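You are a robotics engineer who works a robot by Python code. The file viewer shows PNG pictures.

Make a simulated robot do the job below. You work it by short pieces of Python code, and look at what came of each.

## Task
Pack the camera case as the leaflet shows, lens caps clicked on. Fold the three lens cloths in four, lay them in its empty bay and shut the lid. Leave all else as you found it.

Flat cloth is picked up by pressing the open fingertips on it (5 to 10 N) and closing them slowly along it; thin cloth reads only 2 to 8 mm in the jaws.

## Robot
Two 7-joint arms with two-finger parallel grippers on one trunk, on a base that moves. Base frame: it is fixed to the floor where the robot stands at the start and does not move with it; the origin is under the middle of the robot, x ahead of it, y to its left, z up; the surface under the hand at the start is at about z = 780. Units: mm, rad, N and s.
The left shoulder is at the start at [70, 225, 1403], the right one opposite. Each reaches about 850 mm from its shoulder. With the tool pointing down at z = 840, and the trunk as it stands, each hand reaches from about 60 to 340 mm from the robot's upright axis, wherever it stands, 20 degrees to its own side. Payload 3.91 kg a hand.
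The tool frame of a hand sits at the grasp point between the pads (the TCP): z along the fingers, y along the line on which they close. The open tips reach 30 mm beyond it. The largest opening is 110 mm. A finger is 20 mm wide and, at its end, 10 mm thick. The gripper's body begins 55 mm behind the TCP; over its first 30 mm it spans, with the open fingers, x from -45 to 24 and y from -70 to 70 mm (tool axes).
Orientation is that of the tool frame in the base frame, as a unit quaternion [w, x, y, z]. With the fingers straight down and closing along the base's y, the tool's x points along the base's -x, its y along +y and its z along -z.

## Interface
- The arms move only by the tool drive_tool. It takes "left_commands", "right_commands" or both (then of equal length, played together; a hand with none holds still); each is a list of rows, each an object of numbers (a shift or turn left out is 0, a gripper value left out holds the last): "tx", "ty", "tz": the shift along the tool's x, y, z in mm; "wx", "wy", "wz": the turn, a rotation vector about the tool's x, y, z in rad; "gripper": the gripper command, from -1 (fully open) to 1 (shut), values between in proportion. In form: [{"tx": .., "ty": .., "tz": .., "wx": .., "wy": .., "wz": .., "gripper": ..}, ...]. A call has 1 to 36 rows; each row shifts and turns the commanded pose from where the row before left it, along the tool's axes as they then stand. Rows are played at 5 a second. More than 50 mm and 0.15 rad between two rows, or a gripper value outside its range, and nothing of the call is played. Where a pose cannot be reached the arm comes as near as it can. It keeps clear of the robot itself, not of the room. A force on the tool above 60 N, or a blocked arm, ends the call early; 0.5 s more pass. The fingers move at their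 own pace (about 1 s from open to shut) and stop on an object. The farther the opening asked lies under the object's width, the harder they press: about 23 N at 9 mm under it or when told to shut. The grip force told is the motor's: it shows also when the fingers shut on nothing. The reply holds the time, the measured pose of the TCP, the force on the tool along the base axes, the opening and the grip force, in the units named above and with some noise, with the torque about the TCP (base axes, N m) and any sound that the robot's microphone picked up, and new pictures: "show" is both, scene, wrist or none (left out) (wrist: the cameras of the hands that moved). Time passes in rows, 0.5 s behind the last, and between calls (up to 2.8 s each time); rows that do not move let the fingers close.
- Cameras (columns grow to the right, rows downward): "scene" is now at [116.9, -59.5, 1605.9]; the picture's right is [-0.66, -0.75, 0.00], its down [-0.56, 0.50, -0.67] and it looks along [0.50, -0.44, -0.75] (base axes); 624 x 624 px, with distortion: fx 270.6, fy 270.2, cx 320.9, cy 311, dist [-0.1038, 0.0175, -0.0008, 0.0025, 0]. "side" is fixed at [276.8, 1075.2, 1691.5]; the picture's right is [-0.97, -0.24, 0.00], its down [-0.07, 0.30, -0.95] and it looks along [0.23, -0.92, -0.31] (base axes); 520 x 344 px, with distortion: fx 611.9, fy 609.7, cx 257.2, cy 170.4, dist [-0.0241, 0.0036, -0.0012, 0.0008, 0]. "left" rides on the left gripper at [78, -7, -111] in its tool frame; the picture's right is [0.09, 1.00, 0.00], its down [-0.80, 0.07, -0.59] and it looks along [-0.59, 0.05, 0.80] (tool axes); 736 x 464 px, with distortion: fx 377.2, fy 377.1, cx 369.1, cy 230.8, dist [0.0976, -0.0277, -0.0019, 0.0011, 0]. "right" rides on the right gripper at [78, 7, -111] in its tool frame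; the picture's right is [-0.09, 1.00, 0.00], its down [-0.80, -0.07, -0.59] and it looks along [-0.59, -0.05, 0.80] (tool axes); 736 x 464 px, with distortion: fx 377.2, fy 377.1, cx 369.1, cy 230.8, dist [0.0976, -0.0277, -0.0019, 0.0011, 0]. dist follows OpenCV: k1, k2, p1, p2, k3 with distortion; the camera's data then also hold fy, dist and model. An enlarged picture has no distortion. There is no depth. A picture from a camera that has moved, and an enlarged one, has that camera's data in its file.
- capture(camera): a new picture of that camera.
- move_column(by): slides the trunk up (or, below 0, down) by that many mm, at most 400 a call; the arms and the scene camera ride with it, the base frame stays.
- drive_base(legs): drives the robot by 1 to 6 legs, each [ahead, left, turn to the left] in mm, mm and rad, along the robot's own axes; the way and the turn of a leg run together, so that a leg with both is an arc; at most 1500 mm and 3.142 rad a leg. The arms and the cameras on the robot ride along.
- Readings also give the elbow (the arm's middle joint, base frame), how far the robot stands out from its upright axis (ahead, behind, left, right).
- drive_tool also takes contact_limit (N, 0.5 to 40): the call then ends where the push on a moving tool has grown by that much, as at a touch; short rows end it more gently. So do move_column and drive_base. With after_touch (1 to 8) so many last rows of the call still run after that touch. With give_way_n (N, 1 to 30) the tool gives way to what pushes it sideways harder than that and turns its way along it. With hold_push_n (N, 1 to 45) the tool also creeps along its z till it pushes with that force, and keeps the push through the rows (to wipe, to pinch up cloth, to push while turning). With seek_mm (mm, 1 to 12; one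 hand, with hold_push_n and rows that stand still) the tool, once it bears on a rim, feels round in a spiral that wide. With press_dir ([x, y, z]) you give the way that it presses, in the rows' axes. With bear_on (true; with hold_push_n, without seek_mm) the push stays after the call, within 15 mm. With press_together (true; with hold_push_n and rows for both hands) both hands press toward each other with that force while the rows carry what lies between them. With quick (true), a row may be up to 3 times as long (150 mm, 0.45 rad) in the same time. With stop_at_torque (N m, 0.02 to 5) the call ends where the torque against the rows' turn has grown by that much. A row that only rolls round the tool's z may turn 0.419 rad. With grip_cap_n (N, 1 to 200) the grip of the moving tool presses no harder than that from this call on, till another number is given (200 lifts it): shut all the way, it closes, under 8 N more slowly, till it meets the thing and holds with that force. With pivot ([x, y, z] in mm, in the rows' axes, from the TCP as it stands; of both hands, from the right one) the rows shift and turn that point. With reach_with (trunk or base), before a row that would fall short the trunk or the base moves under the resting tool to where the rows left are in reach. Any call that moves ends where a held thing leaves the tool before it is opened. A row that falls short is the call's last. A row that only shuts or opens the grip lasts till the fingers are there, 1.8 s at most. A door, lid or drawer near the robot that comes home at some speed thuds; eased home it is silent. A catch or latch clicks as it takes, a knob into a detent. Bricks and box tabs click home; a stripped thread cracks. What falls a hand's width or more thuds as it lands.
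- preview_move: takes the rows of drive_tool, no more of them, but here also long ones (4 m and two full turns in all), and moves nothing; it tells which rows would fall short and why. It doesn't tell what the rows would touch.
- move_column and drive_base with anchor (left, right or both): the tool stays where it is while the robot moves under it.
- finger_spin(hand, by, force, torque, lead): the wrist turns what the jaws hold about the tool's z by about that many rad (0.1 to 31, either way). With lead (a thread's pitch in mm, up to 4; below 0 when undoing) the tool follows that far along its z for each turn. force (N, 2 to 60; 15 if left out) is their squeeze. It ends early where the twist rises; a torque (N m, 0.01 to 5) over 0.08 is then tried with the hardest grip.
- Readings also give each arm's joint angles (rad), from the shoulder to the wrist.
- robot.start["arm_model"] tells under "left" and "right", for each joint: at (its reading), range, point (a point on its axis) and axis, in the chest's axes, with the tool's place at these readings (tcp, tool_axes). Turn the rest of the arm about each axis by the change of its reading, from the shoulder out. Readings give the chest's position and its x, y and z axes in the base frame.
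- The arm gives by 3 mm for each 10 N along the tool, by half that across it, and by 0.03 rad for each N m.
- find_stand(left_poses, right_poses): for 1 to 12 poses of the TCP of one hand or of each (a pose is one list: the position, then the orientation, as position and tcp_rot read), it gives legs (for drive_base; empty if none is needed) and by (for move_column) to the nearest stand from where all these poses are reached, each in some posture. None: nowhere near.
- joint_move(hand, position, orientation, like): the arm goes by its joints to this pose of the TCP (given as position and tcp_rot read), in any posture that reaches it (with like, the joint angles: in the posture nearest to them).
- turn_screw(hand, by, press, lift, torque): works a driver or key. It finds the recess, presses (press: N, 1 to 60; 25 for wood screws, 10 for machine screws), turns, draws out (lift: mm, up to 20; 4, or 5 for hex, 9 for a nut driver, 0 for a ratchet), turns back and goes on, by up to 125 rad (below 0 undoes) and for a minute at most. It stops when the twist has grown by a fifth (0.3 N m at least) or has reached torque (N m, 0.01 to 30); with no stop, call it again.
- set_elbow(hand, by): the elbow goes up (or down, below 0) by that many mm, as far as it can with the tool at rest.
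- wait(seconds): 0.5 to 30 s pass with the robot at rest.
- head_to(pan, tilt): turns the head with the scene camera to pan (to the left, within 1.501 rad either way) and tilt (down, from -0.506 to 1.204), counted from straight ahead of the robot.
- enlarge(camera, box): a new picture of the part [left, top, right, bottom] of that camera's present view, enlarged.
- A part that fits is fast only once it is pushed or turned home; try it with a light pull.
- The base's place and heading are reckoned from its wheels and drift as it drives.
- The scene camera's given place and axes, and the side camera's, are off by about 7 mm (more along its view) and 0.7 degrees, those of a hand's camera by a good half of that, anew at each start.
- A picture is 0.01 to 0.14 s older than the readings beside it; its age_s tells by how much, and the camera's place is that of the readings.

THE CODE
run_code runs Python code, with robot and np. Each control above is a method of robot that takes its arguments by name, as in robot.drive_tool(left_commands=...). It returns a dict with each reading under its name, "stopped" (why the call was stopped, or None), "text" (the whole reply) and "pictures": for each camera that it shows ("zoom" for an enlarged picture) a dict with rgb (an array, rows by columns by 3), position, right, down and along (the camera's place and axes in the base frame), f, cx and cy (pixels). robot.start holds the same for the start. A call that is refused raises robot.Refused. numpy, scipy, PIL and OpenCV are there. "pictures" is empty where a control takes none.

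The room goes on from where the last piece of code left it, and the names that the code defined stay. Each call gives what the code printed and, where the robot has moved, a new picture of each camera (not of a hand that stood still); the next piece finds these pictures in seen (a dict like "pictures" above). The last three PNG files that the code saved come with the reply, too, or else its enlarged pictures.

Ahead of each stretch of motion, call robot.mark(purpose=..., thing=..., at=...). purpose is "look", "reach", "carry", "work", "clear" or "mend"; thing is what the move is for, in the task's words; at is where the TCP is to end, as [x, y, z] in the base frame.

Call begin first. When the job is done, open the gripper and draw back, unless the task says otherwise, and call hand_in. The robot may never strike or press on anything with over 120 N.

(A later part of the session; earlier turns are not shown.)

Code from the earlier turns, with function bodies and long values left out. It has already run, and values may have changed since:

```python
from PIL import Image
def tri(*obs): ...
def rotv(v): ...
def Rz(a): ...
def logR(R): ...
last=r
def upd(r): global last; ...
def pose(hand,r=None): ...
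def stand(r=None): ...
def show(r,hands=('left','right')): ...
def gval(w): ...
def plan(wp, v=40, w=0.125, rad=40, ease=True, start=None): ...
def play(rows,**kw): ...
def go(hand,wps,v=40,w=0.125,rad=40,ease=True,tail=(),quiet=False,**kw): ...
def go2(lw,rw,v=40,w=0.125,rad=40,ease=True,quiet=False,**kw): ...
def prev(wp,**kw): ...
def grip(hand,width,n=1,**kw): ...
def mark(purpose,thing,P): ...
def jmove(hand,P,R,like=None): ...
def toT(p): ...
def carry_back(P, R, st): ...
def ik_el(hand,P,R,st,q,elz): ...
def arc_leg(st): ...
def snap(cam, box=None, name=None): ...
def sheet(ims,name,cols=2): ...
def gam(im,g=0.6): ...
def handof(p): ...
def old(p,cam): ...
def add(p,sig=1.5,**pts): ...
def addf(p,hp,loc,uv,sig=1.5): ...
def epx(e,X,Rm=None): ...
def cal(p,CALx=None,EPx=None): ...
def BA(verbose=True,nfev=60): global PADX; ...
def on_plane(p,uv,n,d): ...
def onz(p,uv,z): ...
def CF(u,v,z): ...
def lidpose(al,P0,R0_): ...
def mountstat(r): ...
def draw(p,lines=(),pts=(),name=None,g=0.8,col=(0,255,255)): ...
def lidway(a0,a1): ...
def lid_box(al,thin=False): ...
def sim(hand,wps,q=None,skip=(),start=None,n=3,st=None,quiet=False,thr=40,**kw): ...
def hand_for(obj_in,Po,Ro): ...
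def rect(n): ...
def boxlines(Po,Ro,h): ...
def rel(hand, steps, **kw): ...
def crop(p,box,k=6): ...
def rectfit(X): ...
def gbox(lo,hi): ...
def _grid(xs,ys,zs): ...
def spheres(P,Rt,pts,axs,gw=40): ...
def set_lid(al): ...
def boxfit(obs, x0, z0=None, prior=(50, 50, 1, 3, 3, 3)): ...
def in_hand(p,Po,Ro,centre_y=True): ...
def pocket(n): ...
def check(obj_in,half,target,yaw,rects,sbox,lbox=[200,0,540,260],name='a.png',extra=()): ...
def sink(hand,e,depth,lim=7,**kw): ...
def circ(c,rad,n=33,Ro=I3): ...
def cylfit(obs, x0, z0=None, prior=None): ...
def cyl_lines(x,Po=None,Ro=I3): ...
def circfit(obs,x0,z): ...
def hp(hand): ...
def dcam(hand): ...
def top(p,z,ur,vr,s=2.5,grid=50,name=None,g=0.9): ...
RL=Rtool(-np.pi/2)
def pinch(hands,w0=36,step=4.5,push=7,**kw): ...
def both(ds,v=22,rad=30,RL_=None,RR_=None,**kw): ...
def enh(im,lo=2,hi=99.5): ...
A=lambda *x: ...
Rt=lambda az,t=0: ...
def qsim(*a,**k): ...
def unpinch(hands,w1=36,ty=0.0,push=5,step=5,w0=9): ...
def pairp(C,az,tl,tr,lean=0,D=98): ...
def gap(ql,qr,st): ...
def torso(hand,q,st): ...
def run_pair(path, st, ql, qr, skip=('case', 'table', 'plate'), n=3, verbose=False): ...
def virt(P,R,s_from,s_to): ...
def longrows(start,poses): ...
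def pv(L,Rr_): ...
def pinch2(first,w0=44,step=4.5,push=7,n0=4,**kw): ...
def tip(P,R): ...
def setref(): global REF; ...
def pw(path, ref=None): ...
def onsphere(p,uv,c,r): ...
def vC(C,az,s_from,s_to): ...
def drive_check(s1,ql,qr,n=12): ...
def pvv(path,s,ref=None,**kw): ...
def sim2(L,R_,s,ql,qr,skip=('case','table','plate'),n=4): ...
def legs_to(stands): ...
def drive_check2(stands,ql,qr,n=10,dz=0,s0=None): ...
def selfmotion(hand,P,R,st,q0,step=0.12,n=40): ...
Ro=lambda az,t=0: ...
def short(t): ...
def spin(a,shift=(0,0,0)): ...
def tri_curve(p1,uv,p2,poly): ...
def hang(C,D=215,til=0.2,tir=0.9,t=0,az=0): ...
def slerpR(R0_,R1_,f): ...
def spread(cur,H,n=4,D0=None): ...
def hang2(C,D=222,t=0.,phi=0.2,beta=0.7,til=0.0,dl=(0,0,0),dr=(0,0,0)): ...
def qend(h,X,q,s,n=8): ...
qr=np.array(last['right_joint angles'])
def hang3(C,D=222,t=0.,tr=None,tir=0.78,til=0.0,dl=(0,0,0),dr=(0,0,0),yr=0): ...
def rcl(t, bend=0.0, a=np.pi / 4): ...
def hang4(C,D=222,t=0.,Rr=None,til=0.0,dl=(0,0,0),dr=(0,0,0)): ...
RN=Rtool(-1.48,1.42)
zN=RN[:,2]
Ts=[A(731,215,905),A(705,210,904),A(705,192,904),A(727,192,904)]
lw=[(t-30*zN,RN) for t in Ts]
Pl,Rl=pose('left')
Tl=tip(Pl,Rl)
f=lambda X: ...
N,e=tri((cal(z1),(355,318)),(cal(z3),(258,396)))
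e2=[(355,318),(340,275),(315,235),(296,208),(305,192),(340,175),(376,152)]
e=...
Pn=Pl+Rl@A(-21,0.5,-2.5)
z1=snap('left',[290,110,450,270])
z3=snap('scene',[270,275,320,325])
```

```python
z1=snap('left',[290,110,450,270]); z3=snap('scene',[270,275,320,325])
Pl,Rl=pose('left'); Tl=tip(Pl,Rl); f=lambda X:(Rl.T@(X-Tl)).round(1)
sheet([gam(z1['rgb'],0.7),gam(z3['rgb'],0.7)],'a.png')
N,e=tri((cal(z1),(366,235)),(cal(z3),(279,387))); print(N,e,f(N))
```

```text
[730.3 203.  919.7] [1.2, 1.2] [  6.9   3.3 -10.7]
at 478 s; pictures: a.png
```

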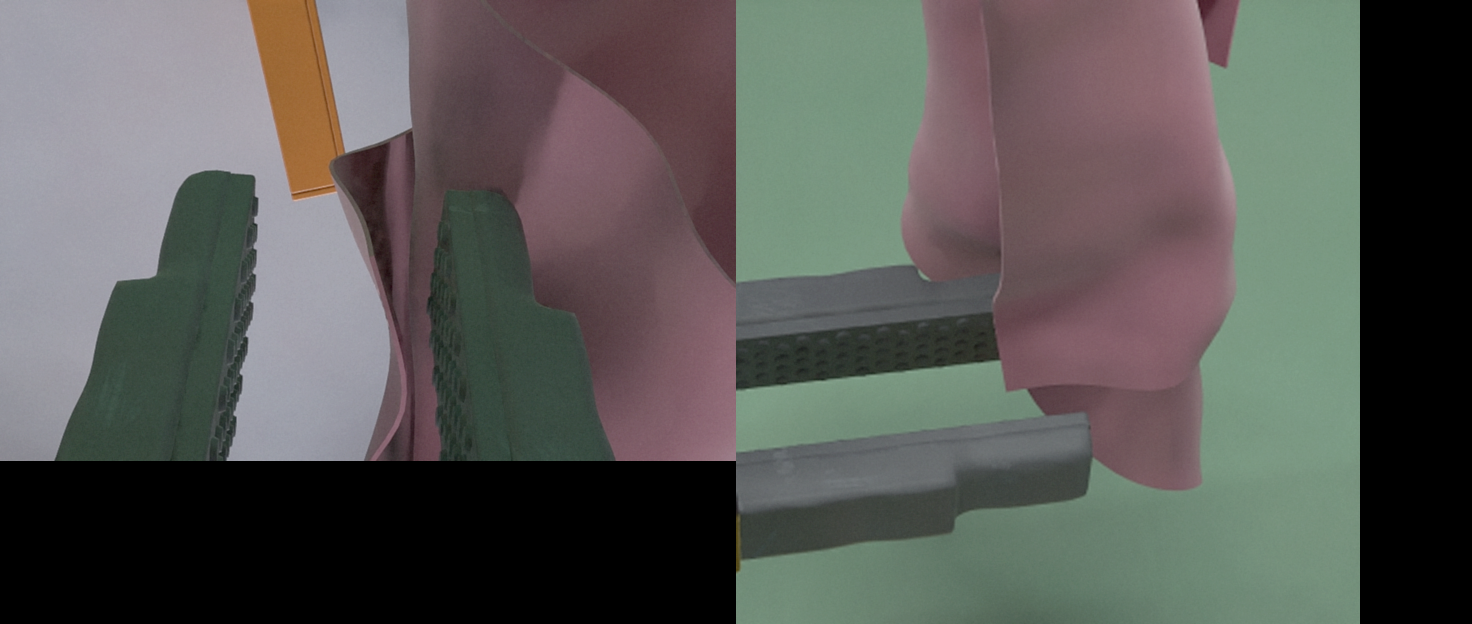

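```python
mark('reach','pink lens cloth',Pl+Rl@A(-1,6,3))
r=upd(robot.drive_tool(left_commands=[dict(tz=1.5,ty=2.,tx=-0.5,gripper=gval(15)),dict(tz=1.5,ty=2.,tx=-0.5),dict(ty=2.,gripper=1.0),{}])); show(r,('left',))
z1=snap('left',[290,110,450,270]); z3=snap('scene',[270,275,320,325])
sheet([gam(z1['rgb'],0.7),gam(z3['rgb'],0.7)],'a.png')
```

```text
t=479.3 stop=None
 left: P=[731.5 218.7 929.5] z=[ 0.087 -0.985 -0.148] y=[0.996 0.088 0.001] F=[-7.9  4.1 -0.9] w=1.8 gf=23.4 q=[ 0.92  0.7  -1.78  1.26  0.2   0.83  0.95] el=[ 503.  581. 1194.]
 stand=[ 235.02  181.23   -0.02 1345.  ] left joints allow a turn about the tool's z of: [4.538, -3.142]
at 480 s; pictures: scene, left, side, a.png
```

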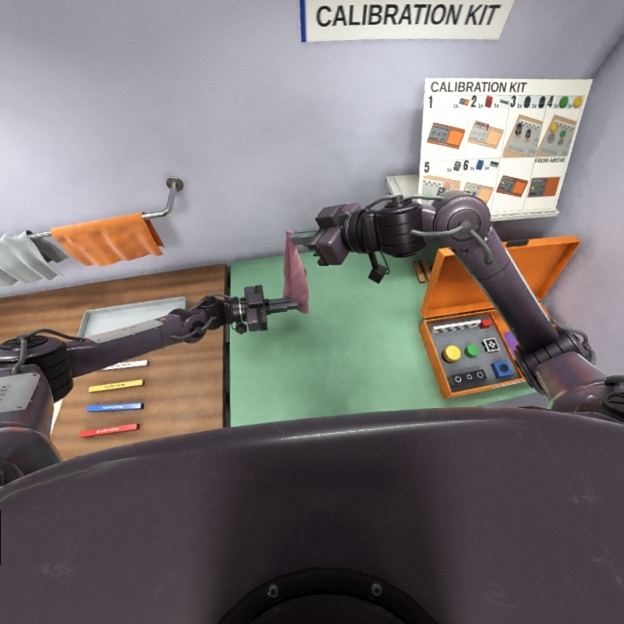

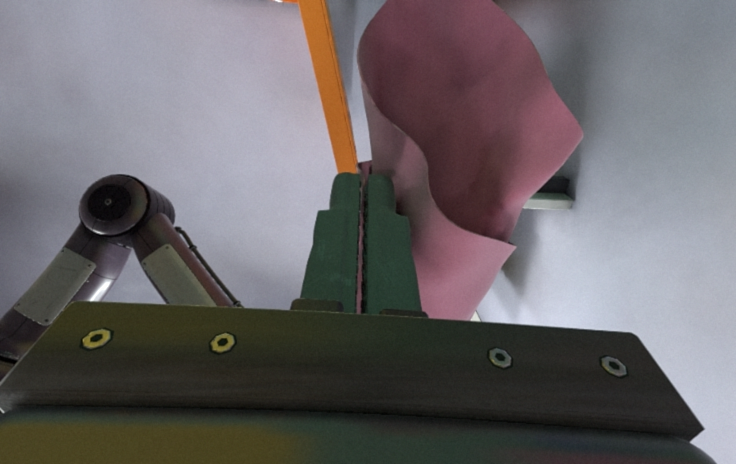

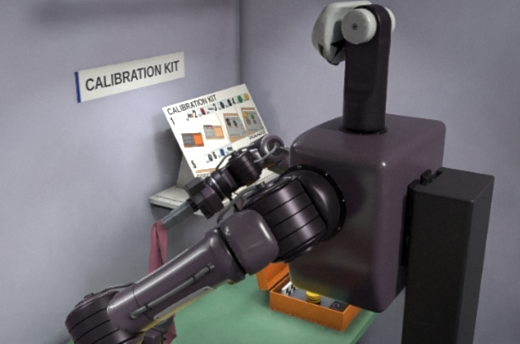

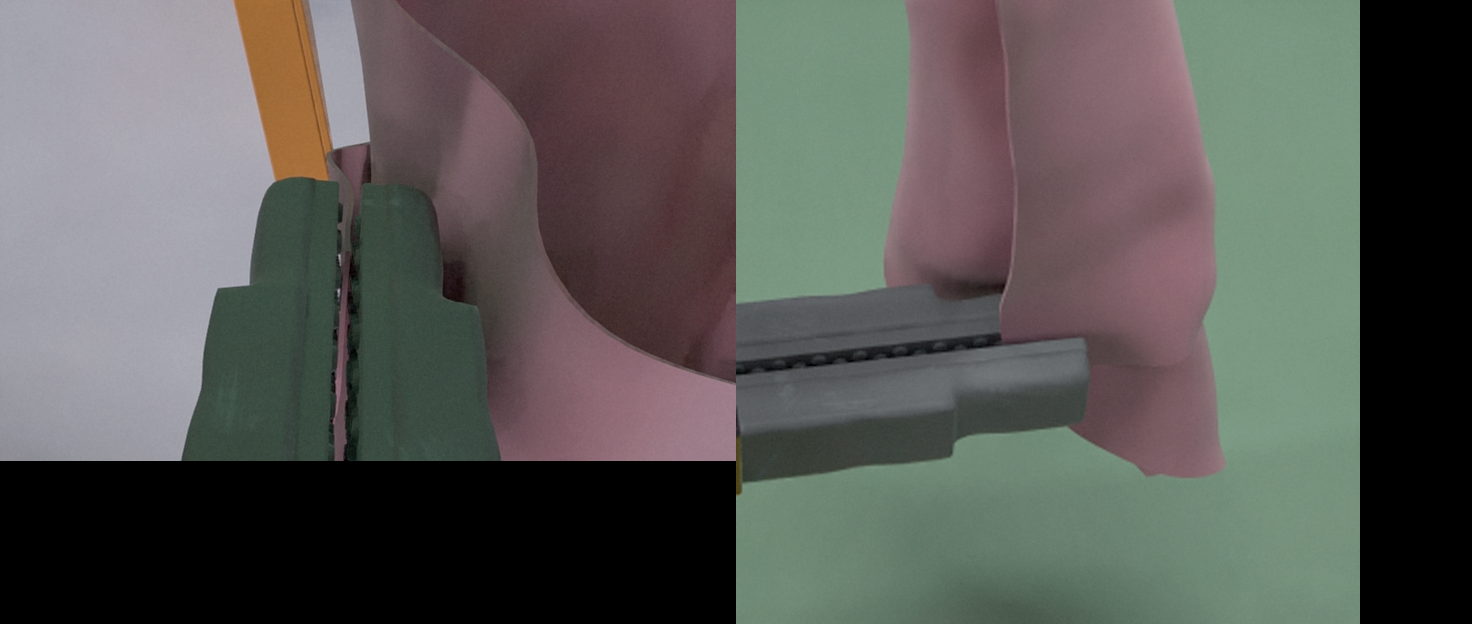

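```python
u0=625; vc=212
H0=hang4((u0+12,vc,1050),D=218,t=0.3,Rr=rcl(0.8,0),til=0.15,dr=(-6,0,0))
lw,rw=spread((pose('left'),pose('right')),H0)
print(logR(pose('right')[1].T@H0[1][1]).round(2))
prev({'left':lw,'right':rw},v=20,w=0.11); print(sim2(lw,rw,stand(),np.array(last['left_joint angles']),np.array(last['right_joint angles']),skip=('plate',)))
print([round(float(np.linalg.norm(tip(*a_)-tip(*b_)))) for a_,b_ in zip(lw,rw)])
```

```text
[-0.01 -0.    2.17]
21 rows: every row is in reach
{'jm': 0.15, 'err': 0, 'lelv': 595, 'lq4': 2.35, 'relv': -231, 'rq4': 2.34}
[214, 208, 210, 218]
at 481 s; pictures: scene, side
```

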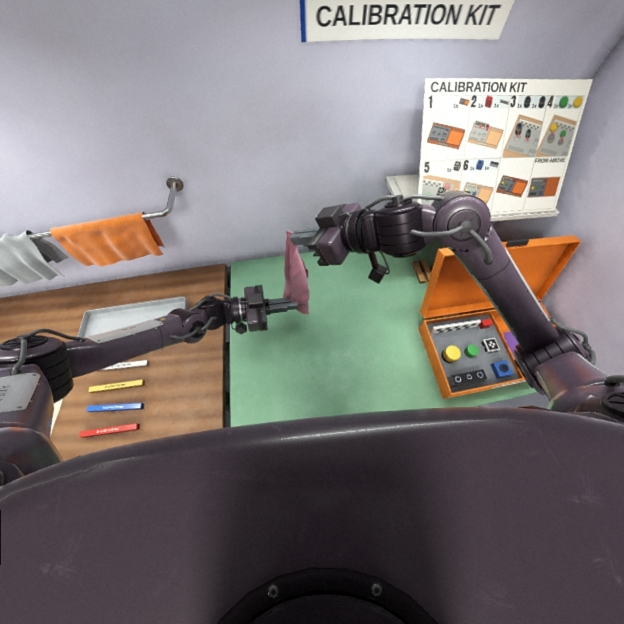

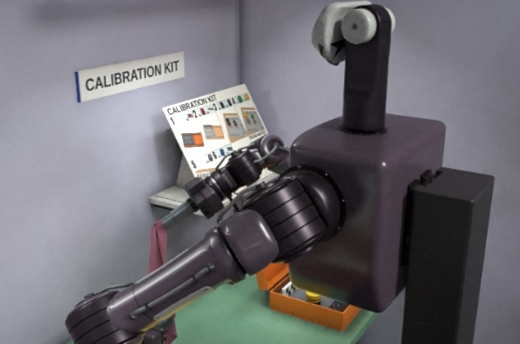

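```python
up=[A(0,0,14),A(0,0,18),A(0,0,12),A(0,0,0)]
lw=[(p+d,R) for (p,R),d in zip(lw,up)]; rw=[(p+d,R) for (p,R),d in zip(rw,up)]
prev({'left':lw,'right':rw},v=20,w=0.11)
mark('work','pink lens cloth',lw[-1][0])
r=go2(lw,rw,v=20,w=0.11)
zs=snap('scene',[205,230,375,400]); Image.fromarray(gam(zs['rgb'],0.8)).save('a.png')
```

```text
21 rows: every row is in reach
t=485.5 stop=None
 left: P=[ 628.   324.6 1079.2] z=[ 0.292 -0.144 -0.946] y=[ 0.956 -0.001  0.295] F=[-1.5  0.4 -1.4] w=1.8 gf=22.9 q=[ 1.84  0.96 -1.92  2.37 -1.17 -0.25  1.35] el=[ 496.  638. 1389.]
 right: P=[ 616.3   82.  1064.7] z=[ 0.51   0.706 -0.491] y=[ 0.694 -0.     0.72 ] F=[1.  2.2 1.2] w=1.8 gf=23.0 q=[-0.37  0.54  0.07  2.35 -1.   -0.33  2.85] el=[ 224. -196. 1098.]
 stand=[ 235.02  181.23   -0.02 1345.1 ] left joints allow a turn about the tool's z of: [4.363, -1.571] right joints allow a turn about the tool's z of: [0.175, -6.109]
at 486 s; pictures: scene, right, left, side, a.png
```

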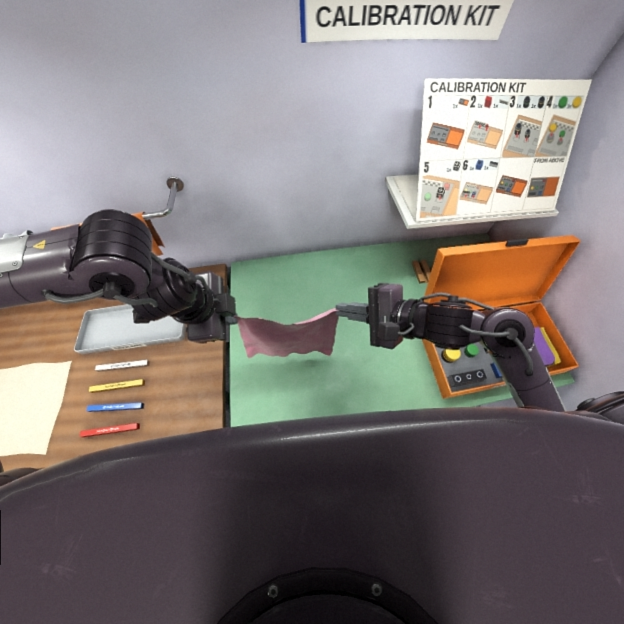

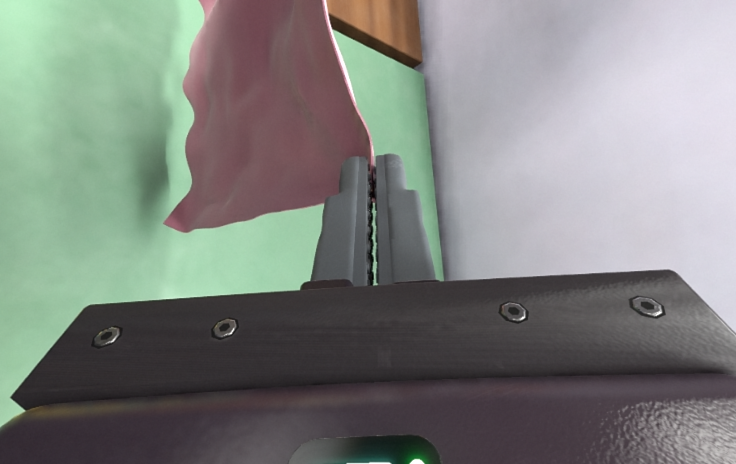

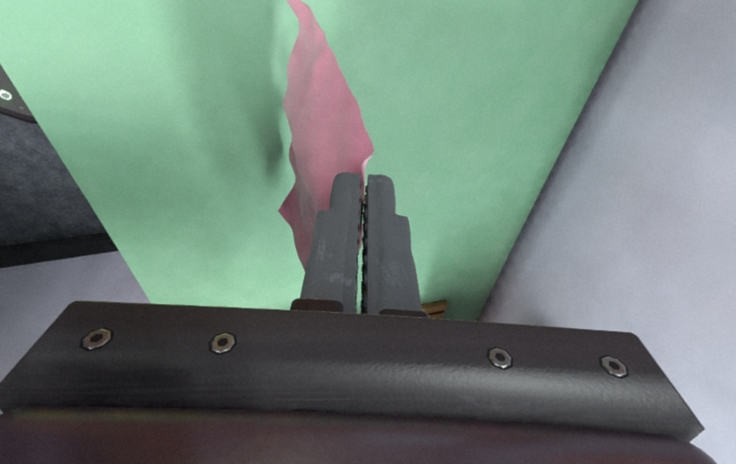

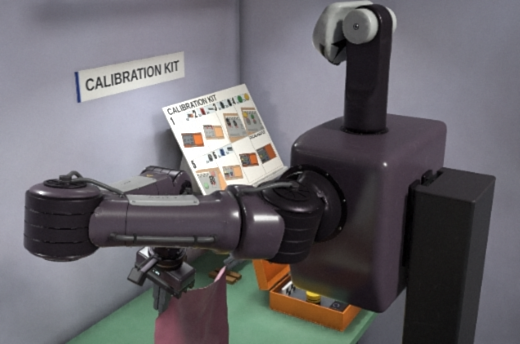

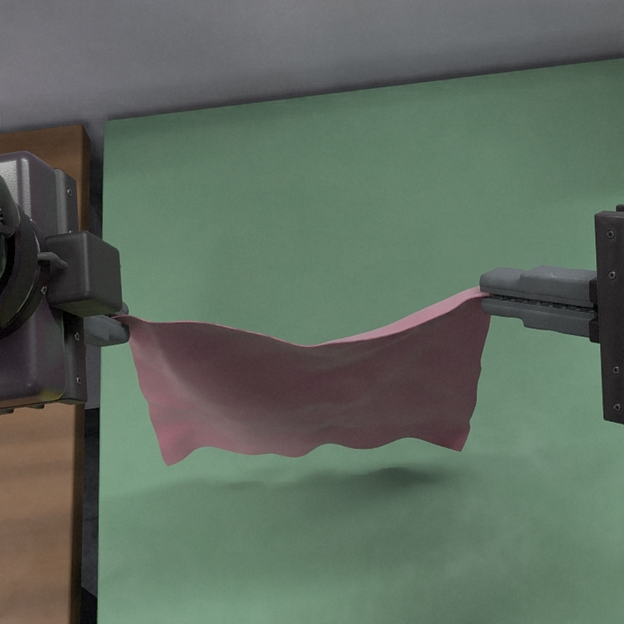

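```python
zs=snap('scene',[225,290,355,375]); a=snap('left'); b=snap('right')
sheet([gam(zs['rgb'],0.7),gam(a['rgb'],0.9),gam(b['rgb'],0.9)],'a.png')
print(tip(*pose('left')).round(1),tip(*pose('right')).round(1))
```

```text
[ 636.8  320.2 1050.8] [ 631.6  103.2 1050. ]
at 487 s; pictures: a.png
```

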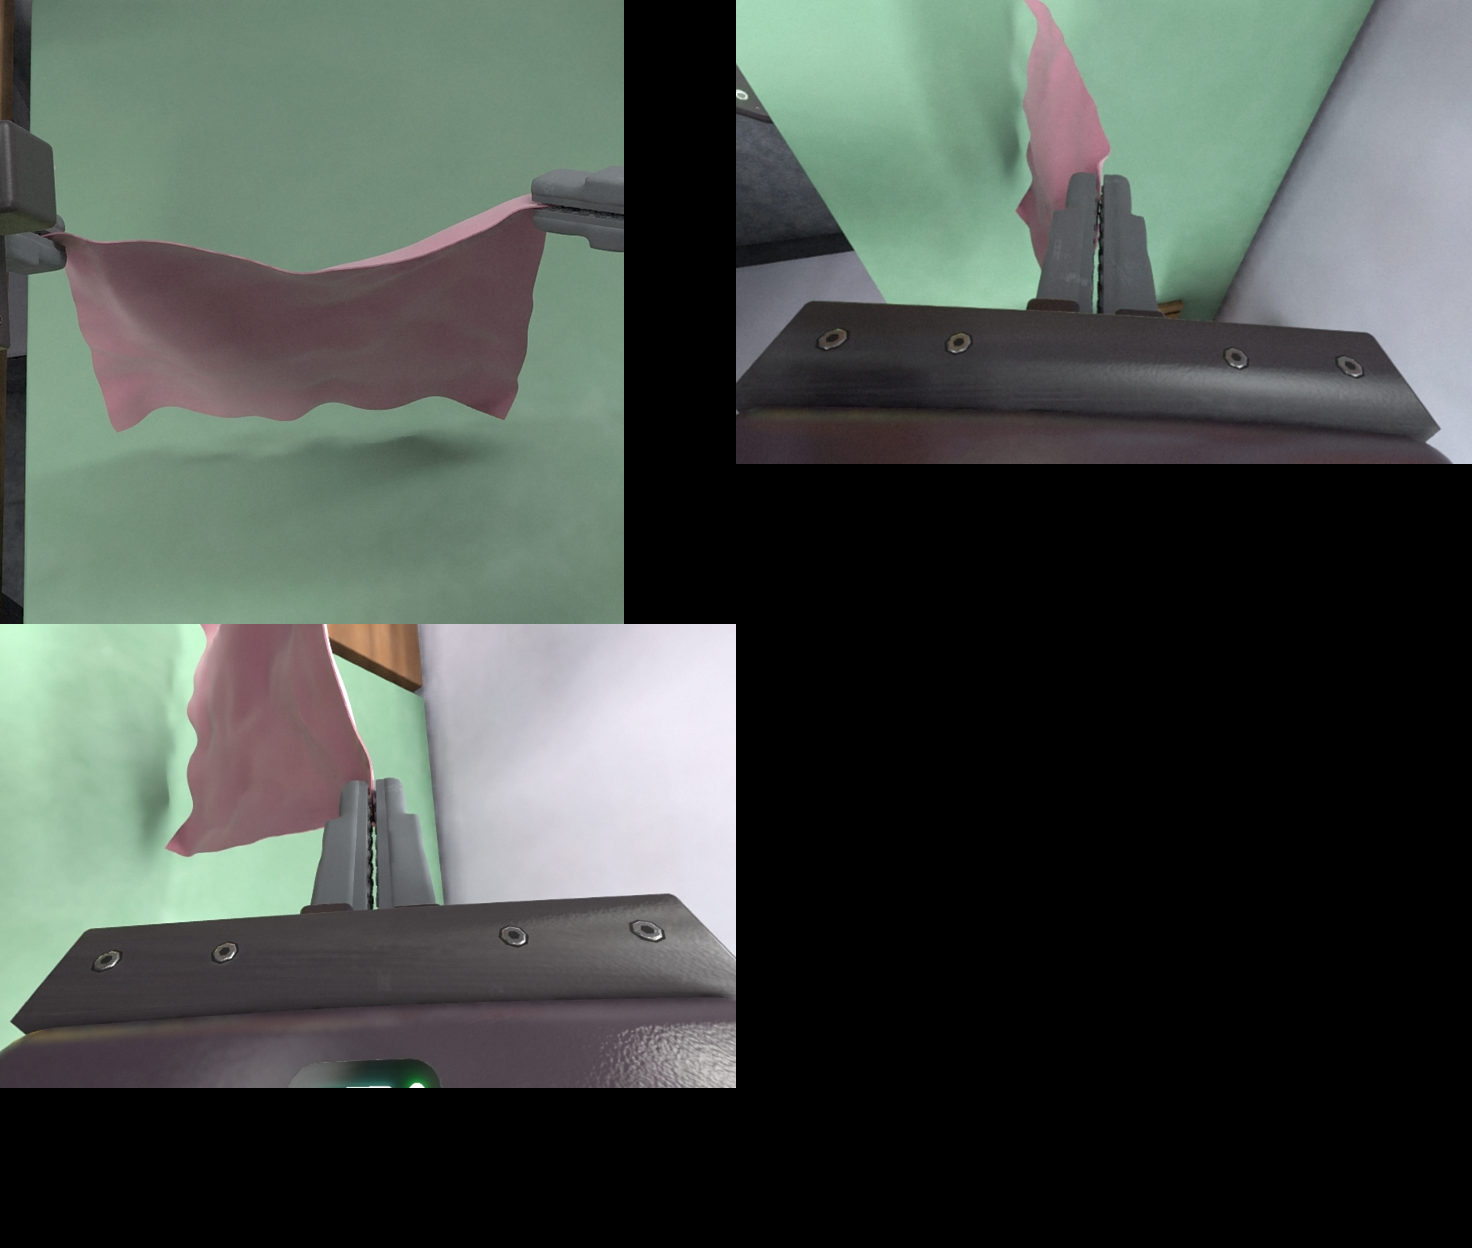

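```python
print('R bottom',tri((cal(zs),(505,420)),(cal(b),(165,223)),(cal(a),(279,210))))
print('L bottom',tri((cal(zs),(117,432)),(cal(a),(288,0))))
topc=[(373,160),(369,135),(355,100),(340,55),(328,15)]
for uv in [(500,200),(450,224),(400,252),(350,266),(300,273)]: print('top',tri_curve(zs,uv,b,topc))
DP=226
H=[hang4((622,vc,1016),D=DP,t=0.2,til=0.08,Rr=rcl(0.8,0),dr=(-8,0,1)),hang4((680,vc,960),D=DP,t=0.1,til=0.05,Rr=rcl(0.6,0),dr=(-5,0,-2)),hang4((768,vc,892),D=DP,t=0.0,til=0.05,Rr=rcl(0.5,0),dr=(0,0,-3)),hang4((720,vc,889),D=DP,t=0.15,til=0.05,Rr=rcl(0.8,0.3)),hang4((670,vc,860),D=DP,t=0.3,til=0.05,Rr=rcl(1.2,0.6)),hang4((640,vc,790),D=DP,t=0.45,til=0.05,Rr=rcl(1.57,0.95))]
lw=[h[0] for h in H]; rw=[h[1] for h in H]
prev({'left':lw,'right':rw},v=18); print(sim2(lw,rw,stand(),np.array(last['left_joint angles']),np.array(last['right_joint angles']),skip=('plate',)))
```

```text
R bottom (array([613.3, 118.3, 825. ]), [0.9, 0.4, 0.8])
L bottom (array([633.6, 337.1, 842.3]), [3.9, 3.9])
top (array([ 639.9,  120.7, 1038.9]), 0.0)
top (array([ 631.3,  144.4, 1037.9]), 0.1)
top (array([ 618.1,  168.1, 1041.9]), 0.0)
top (array([ 629.4,  190.2, 1020.8]), 3.8)
top (array([645.3, 214.2, 995.7]), 7.1)
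24 rows: every row is in reach
{'jm': 0.16, 'err': 0, 'lelv': 517, 'lq4': 1.84, 'relv': -196, 'rq4': 1.74}
at 487 s; pictures: scene, side
```

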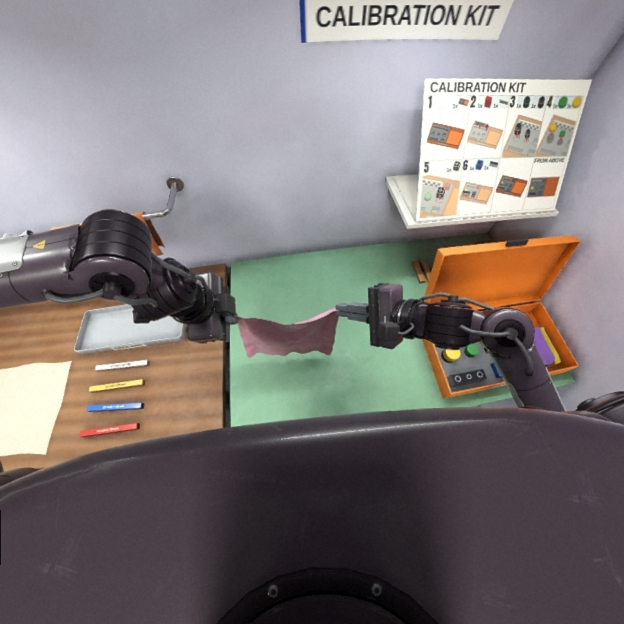

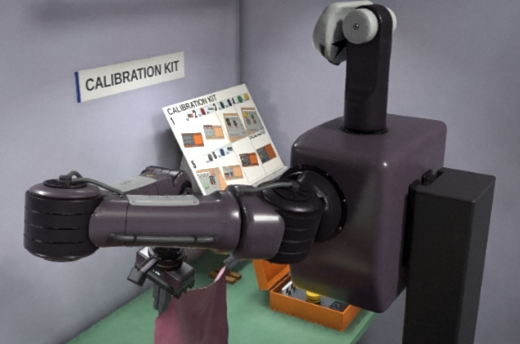

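```python
print(onz(cal(zs),(117,432),825).round(),onz(cal(zs),(505,420),825).round())
DP=229
H=[hang4((622,vc,1010),D=DP,t=0.2,til=0.08,Rr=rcl(0.8,0),dr=(-4,0,0)),hang4((680,vc,956),D=DP,t=0.1,til=0.05,Rr=rcl(0.6,0),dr=(-3,0,-2)),hang4((768,vc,888),D=DP,t=0.0,til=0.05,Rr=rcl(0.5,0),dr=(0,0,-3))]
lw=[h[0] for h in H]; rw=[h[1] for h in H]
mark('work','pink lens cloth',lw[-1][0])
r=go2(lw,rw,v=[12,17,18],rad=25)
zs=snap('scene',[225,280,355,390]); a=snap('left'); b=snap('right')
sheet([gam(zs['rgb'],0.7),top(zs,783,(580,820),(60,380),s=2.4,grid=25,g=0.7)],'a.png')
```

```text
[636. 350. 825.] [614. 124. 825.]
t=490.9 stop=None
 left: P=[768.5 327.1 918.3] z=[ 0.003 -0.054 -0.999] y=[ 1.    -0.003  0.003] F=[-3.4  0.1 -0.7] w=1.8 gf=23.5 q=[ 1.52  0.48 -2.05  1.36 -1.02  0.08  0.93] el=[ 587.  522. 1321.]
 right: P=[757.8  78.1 902.9] z=[ 0.336  0.71  -0.619] y=[ 0.88  -0.002  0.475] F=[-0.   1.5 -0.5] w=1.8 gf=22.9 q=[ 0.23  0.39 -0.26  1.4  -1.08 -0.28  2.71] el=[ 382. -155. 1077.]
 stand=[ 235.02  181.23   -0.02 1344.2 ] left joints allow a turn about the tool's z of: [4.189, -2.269] right joints allow a turn about the tool's z of: [0.698, -6.283]
at 491 s; pictures: scene, right, left, side, a.png
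```

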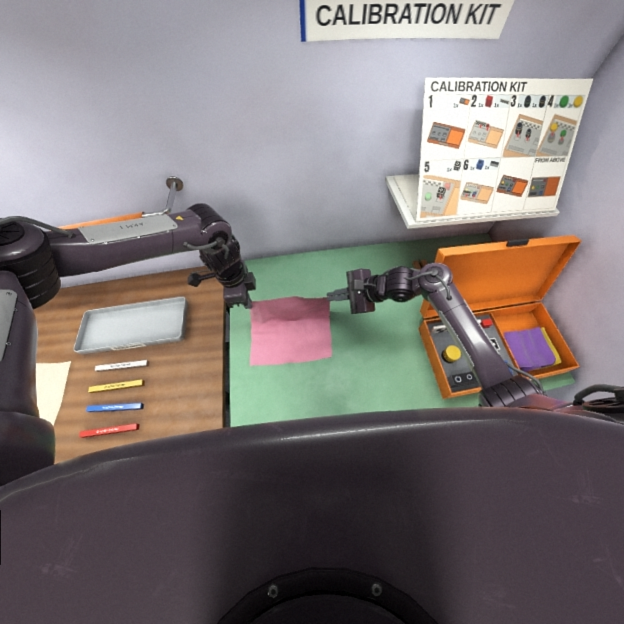

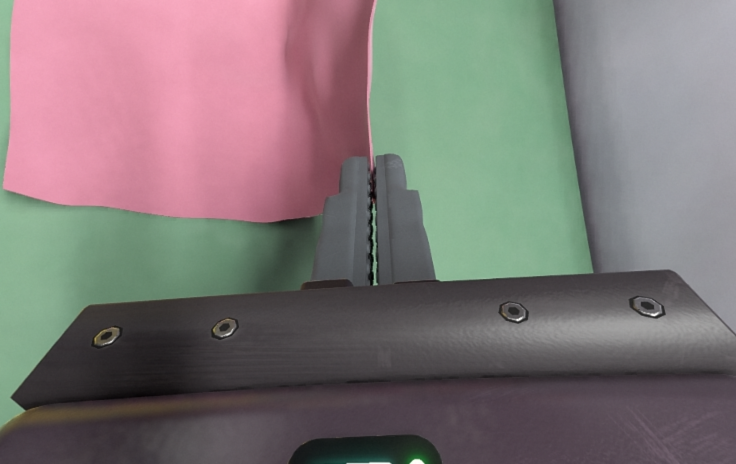

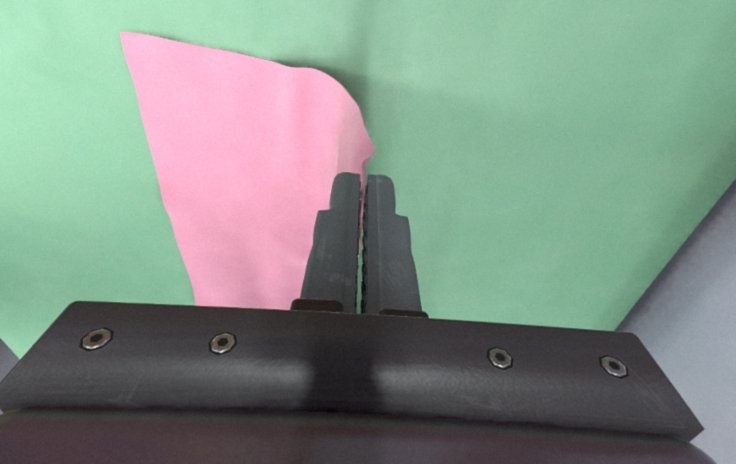

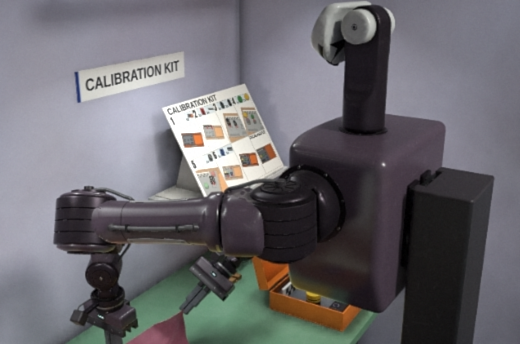

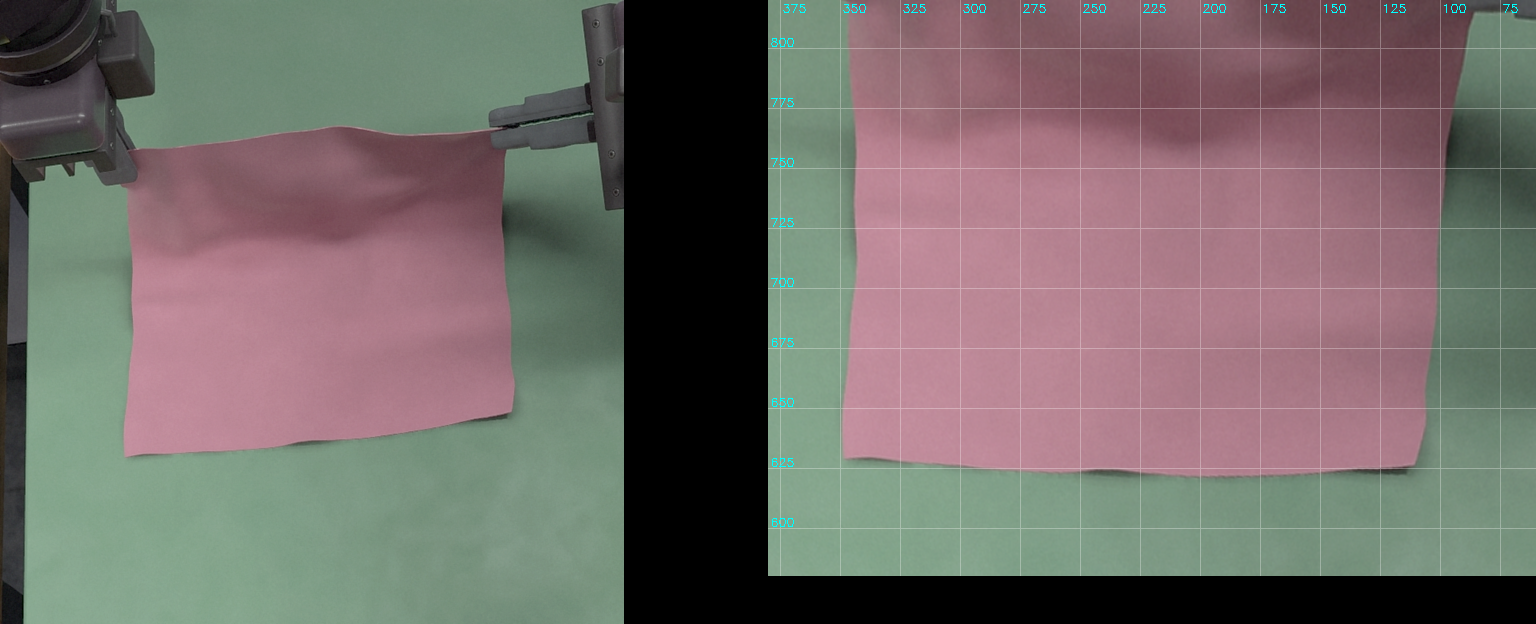

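```python
cL=onz(cal(a),(120,32),782); cR=onz(cal(b),(2,189),784); print(cL.round(1),cR.round(1))
print(onz(cal(a),(280,65),782).round(), onz(cal(b),(200,217),783).round())
def hang5(TL,TR,t,Rr,til=0.03):
    Rl=rotv([0,-t,0])@rotv([-til,0,0])@RL
    return (np.array(TL,float)-30*Rl[:,2],Rl),(np.array(TR,float)-30*Rr[:,2],Rr)
vL=cL[1]-6; vR=vL-227
print(vL,vR)
H=[hang5((722,vL-7,888),(720,vR-8,886),0.15,rcl(0.8,0.3)),hang5((674,vL-2,860),(670,vR-2,858),0.3,rcl(1.2,0.6)),hang5((cL[0]+17,vL,815),(cR[0]+13,vR,815),0.42,rcl(1.5,0.9))]
lw=[h[0] for h in H]; rw=[h[1] for h in H]
prev({'left':lw,'right':rw},v=16); print(sim2(lw,rw,stand(),np.array(last['left_joint angles']),np.array(last['right_joint angles']),skip=('plate',)))
```

```text
[636.2 355.  782. ] [626.8 109.3 784. ]
[720. 347. 782.] [706.  99. 783.]
349.0 122.0
12 rows: every row is in reach
{'jm': 0.27, 'err': 0, 'lelv': 534, 'lq4': 1.89, 'relv': -187, 'rq4': 1.79}
at 491 s; pictures: scene, side
```

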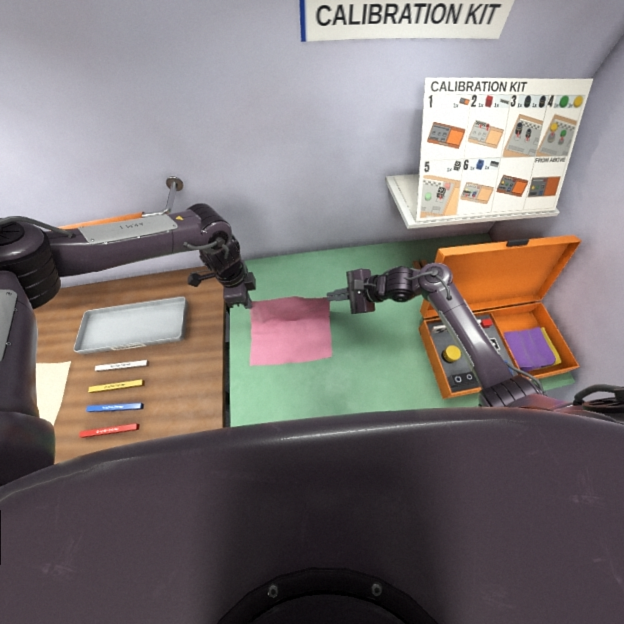

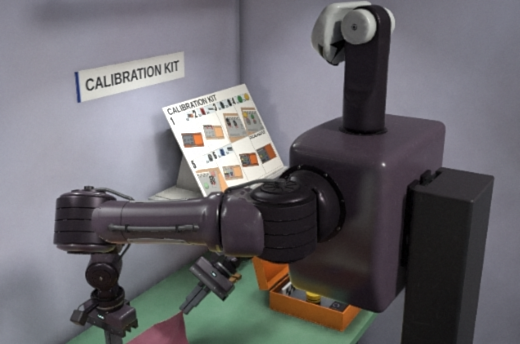

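```python
H=[hang5((722,336,888),(720,108,886),0.15,rcl(0.8,0.3)),hang5((676,343,860),(671,116,858),0.3,rcl(1.2,0.6)),hang5((650,346,812),(640,119,812),0.42,rcl(1.5,0.9))]
lw=[h[0] for h in H]; rw=[h[1] for h in H]
mark('work','pink lens cloth',lw[-1][0])
r=go2(lw,rw,v=16,rad=25)
zs=snap('scene',[225,290,355,400]); a=snap('left'); b=snap('right')
sheet([gam(zs['rgb'],0.7),top(zs,783,(580,820),(60,380),s=2.4,grid=25,g=0.7)],'a.png')
```

```text
t=494.0 stop=None
 left: P=[637.4 346.8 839.9] z=[ 0.408 -0.025 -0.912] y=[0.913 0.004 0.408] F=[-1.6  1.  -0.2] w=1.8 gf=23.2 q=[ 1.26  0.78 -2.2   1.9  -0.47 -0.78  0.83] el=[ 525.  600. 1265.]
 right: P=[628.8 105.8 836.3] z=[ 0.382  0.443 -0.811] y=[0.597 0.551 0.583] F=[-0.5  1.7  0.8] w=1.8 gf=23.4 q=[-0.12  0.53 -0.55  1.79 -0.54 -0.63  2.06] el=[ 285. -187. 1082.]
 stand=[ 235.02  181.23   -0.02 1345.2 ] left joints allow a turn about the tool's z of: [4.014, -4.712] right joints allow a turn about the tool's z of: [1.571, -6.109]
at 494 s; pictures: scene, right, left, side, a.png
```

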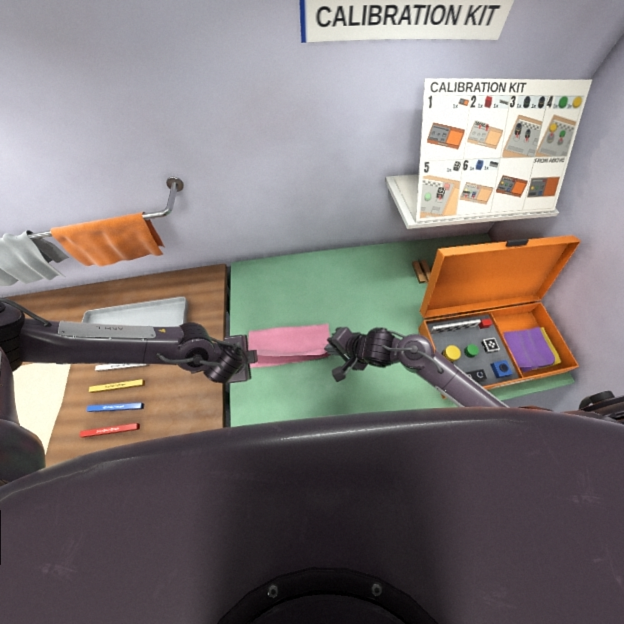

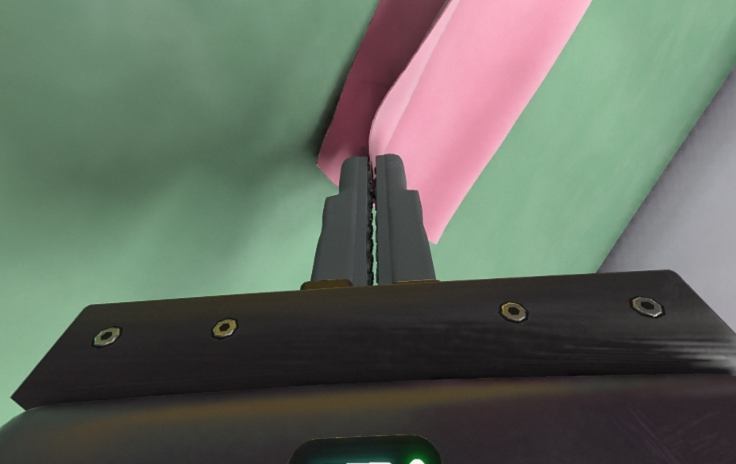

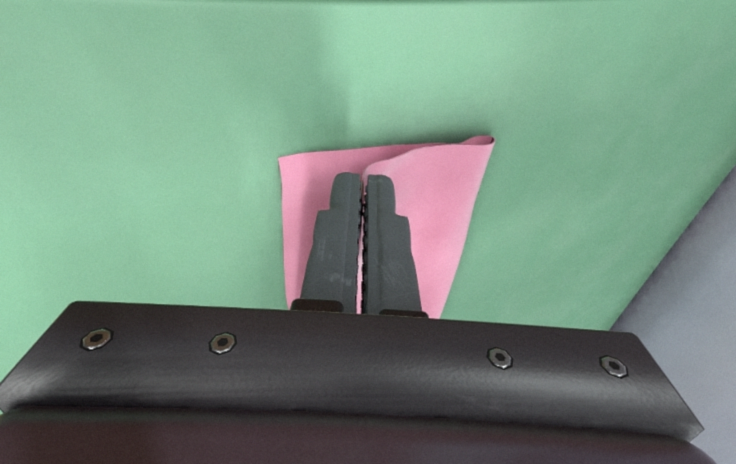

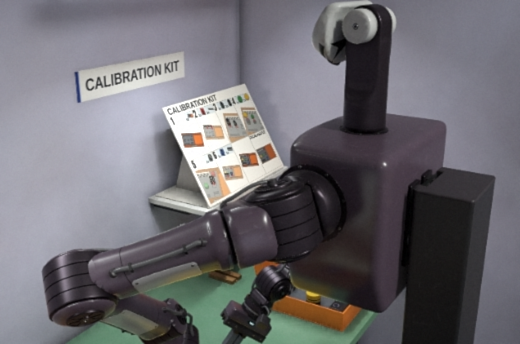

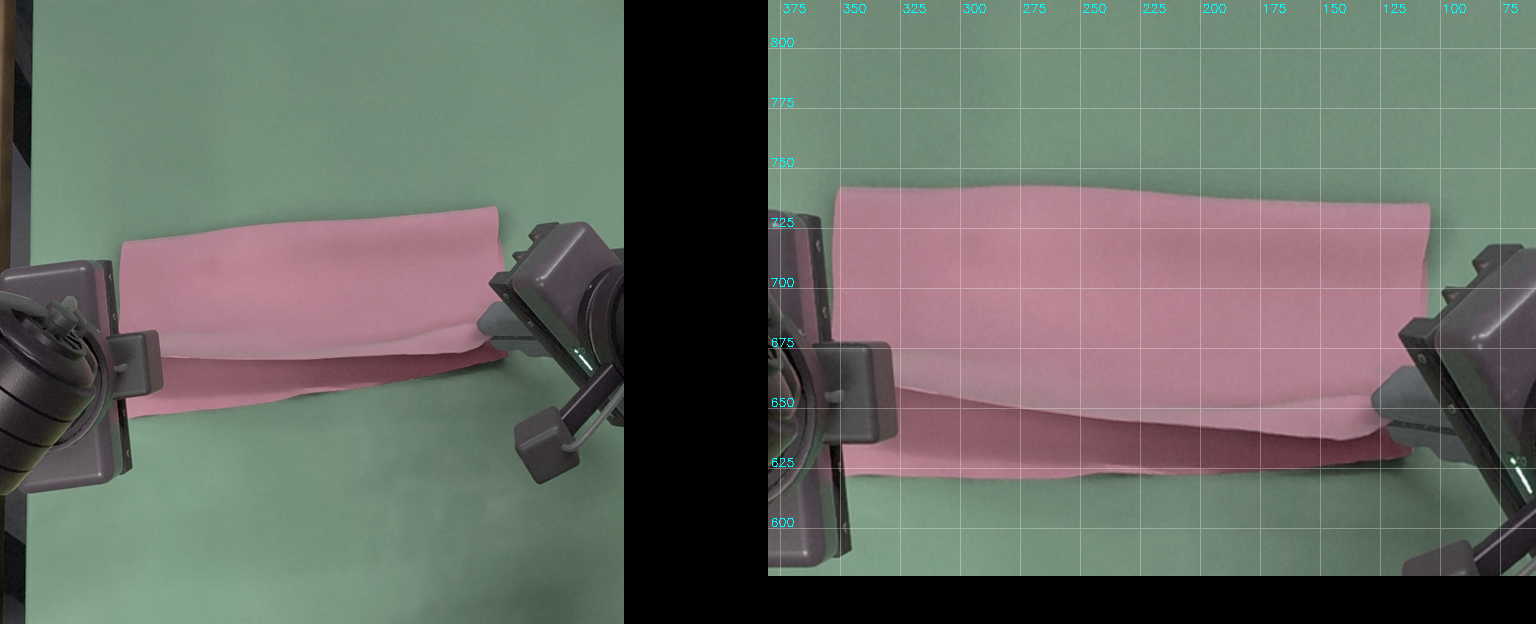

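```python
cL=onz(cal(a),(279,157),782); cR=onz(cal(b),(317,163),785); print(cL.round(1),cR.round(1))
print('fold',onz(cal(a),(494,140),786).round(), onz(cal(b),(437,243),787).round())
print(tip(*pose('left')).round(1),tip(*pose('right')).round(1))
z1=snap('left',[300,110,450,260]); z2=snap('right',[290,100,440,220]); sheet([gam(z1['rgb'],1.0),gam(z2['rgb'],1.0)],'a.png')
```

```text
[626.4 357.  782. ] [629. 110. 785.]
fold [738. 354. 786.] [728. 102. 787.]
[649.6 346.  812.5] [640.3 119.1 812. ]
at 494 s; pictures: a.png
```

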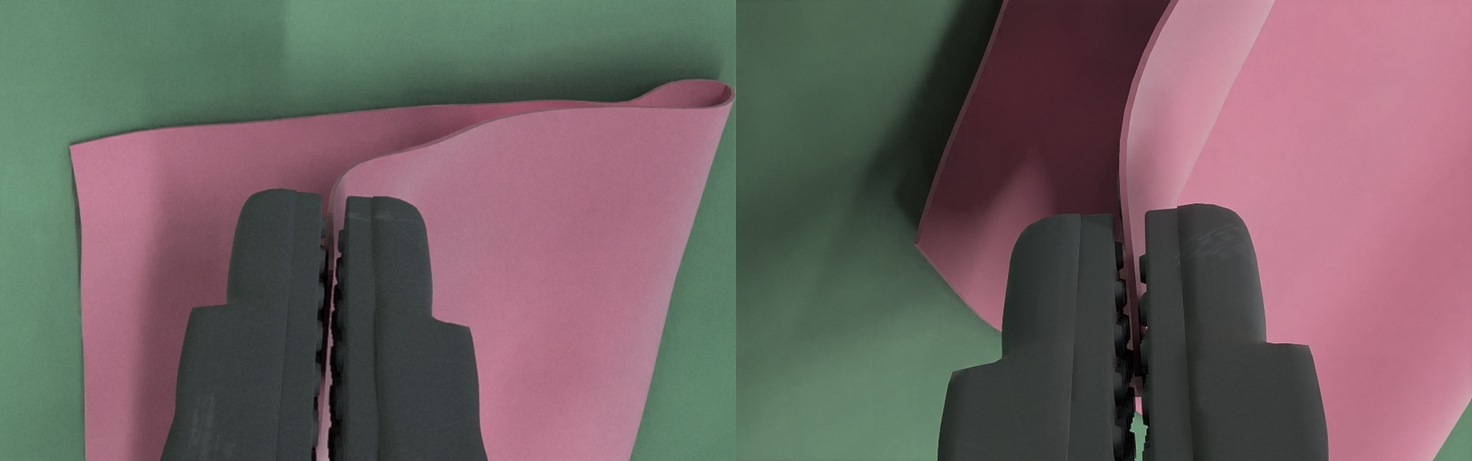

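```python
h=hang5((641,349,790),(640,121,793),0.45,rcl(1.57,0.95))
mark('work','pink lens cloth',h[0][0])
r=go2([h[0]],[h[1]],v=10,quiet=True)
(Pl,Rl),(Pr,Rr)=h
mark('clear','pink lens cloth',Pl+A(-30,0,55))
rows=[dict(gripper=gval(9)),{}]; r=upd(robot.drive_tool(left_commands=rows,right_commands=rows))
lw=[(Pl+A(-18,0,1),Rl),(Pl+A(-32,0,15),Rl),(Pl+A(-22,-5,58),Rz(-0.25)@rotv([0,0.15,0])@Rl)]
rw=[(Pr+A(-13,-13,1),Rr),(Pr+A(-23,-23,16),Rr),(Pr+A(-25,-15,58),Rz(0.2)@Rr)]
r=go2(lw,rw,v=[9,14,25],rad=10)
zs=snap('scene',[225,290,355,400]); a=snap('left'); b=snap('right')
sheet([gam(zs['rgb'],0.7),top(zs,783,(590,780),(70,380),s=2.6,grid=25,g=0.7)],'a.png')
```

```text
t=498.1 stop=None
 left: P=[605.5 344.6 874.8] z=[ 0.278 -0.103 -0.955] y=[ 0.925 -0.24   0.295] F=[-2.4  0.9 -1.5] w=9.4 gf=0.0 q=[ 1.29  0.9  -2.1   2.04 -0.65 -0.65  0.63] el=[ 503.  627. 1280.]
 right: P=[602.7  93.8 875.3] z=[ 0.322  0.483 -0.814] y=[0.447 0.681 0.58 ] F=[ 0.4  2.7 -0.9] w=9.4 gf=0.0 q=[-0.13  0.66 -0.51  1.95 -0.73 -0.61  2.09] el=[ 283. -219. 1102.]
 stand=[ 235.02  181.23   -0.02 1344.9 ] left joints allow a turn about the tool's z of: [3.84, -2.618] right joints allow a turn about the tool's z of: [1.571, -5.585]
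at 498 s; pictures: scene, right, left, side, a.png
```

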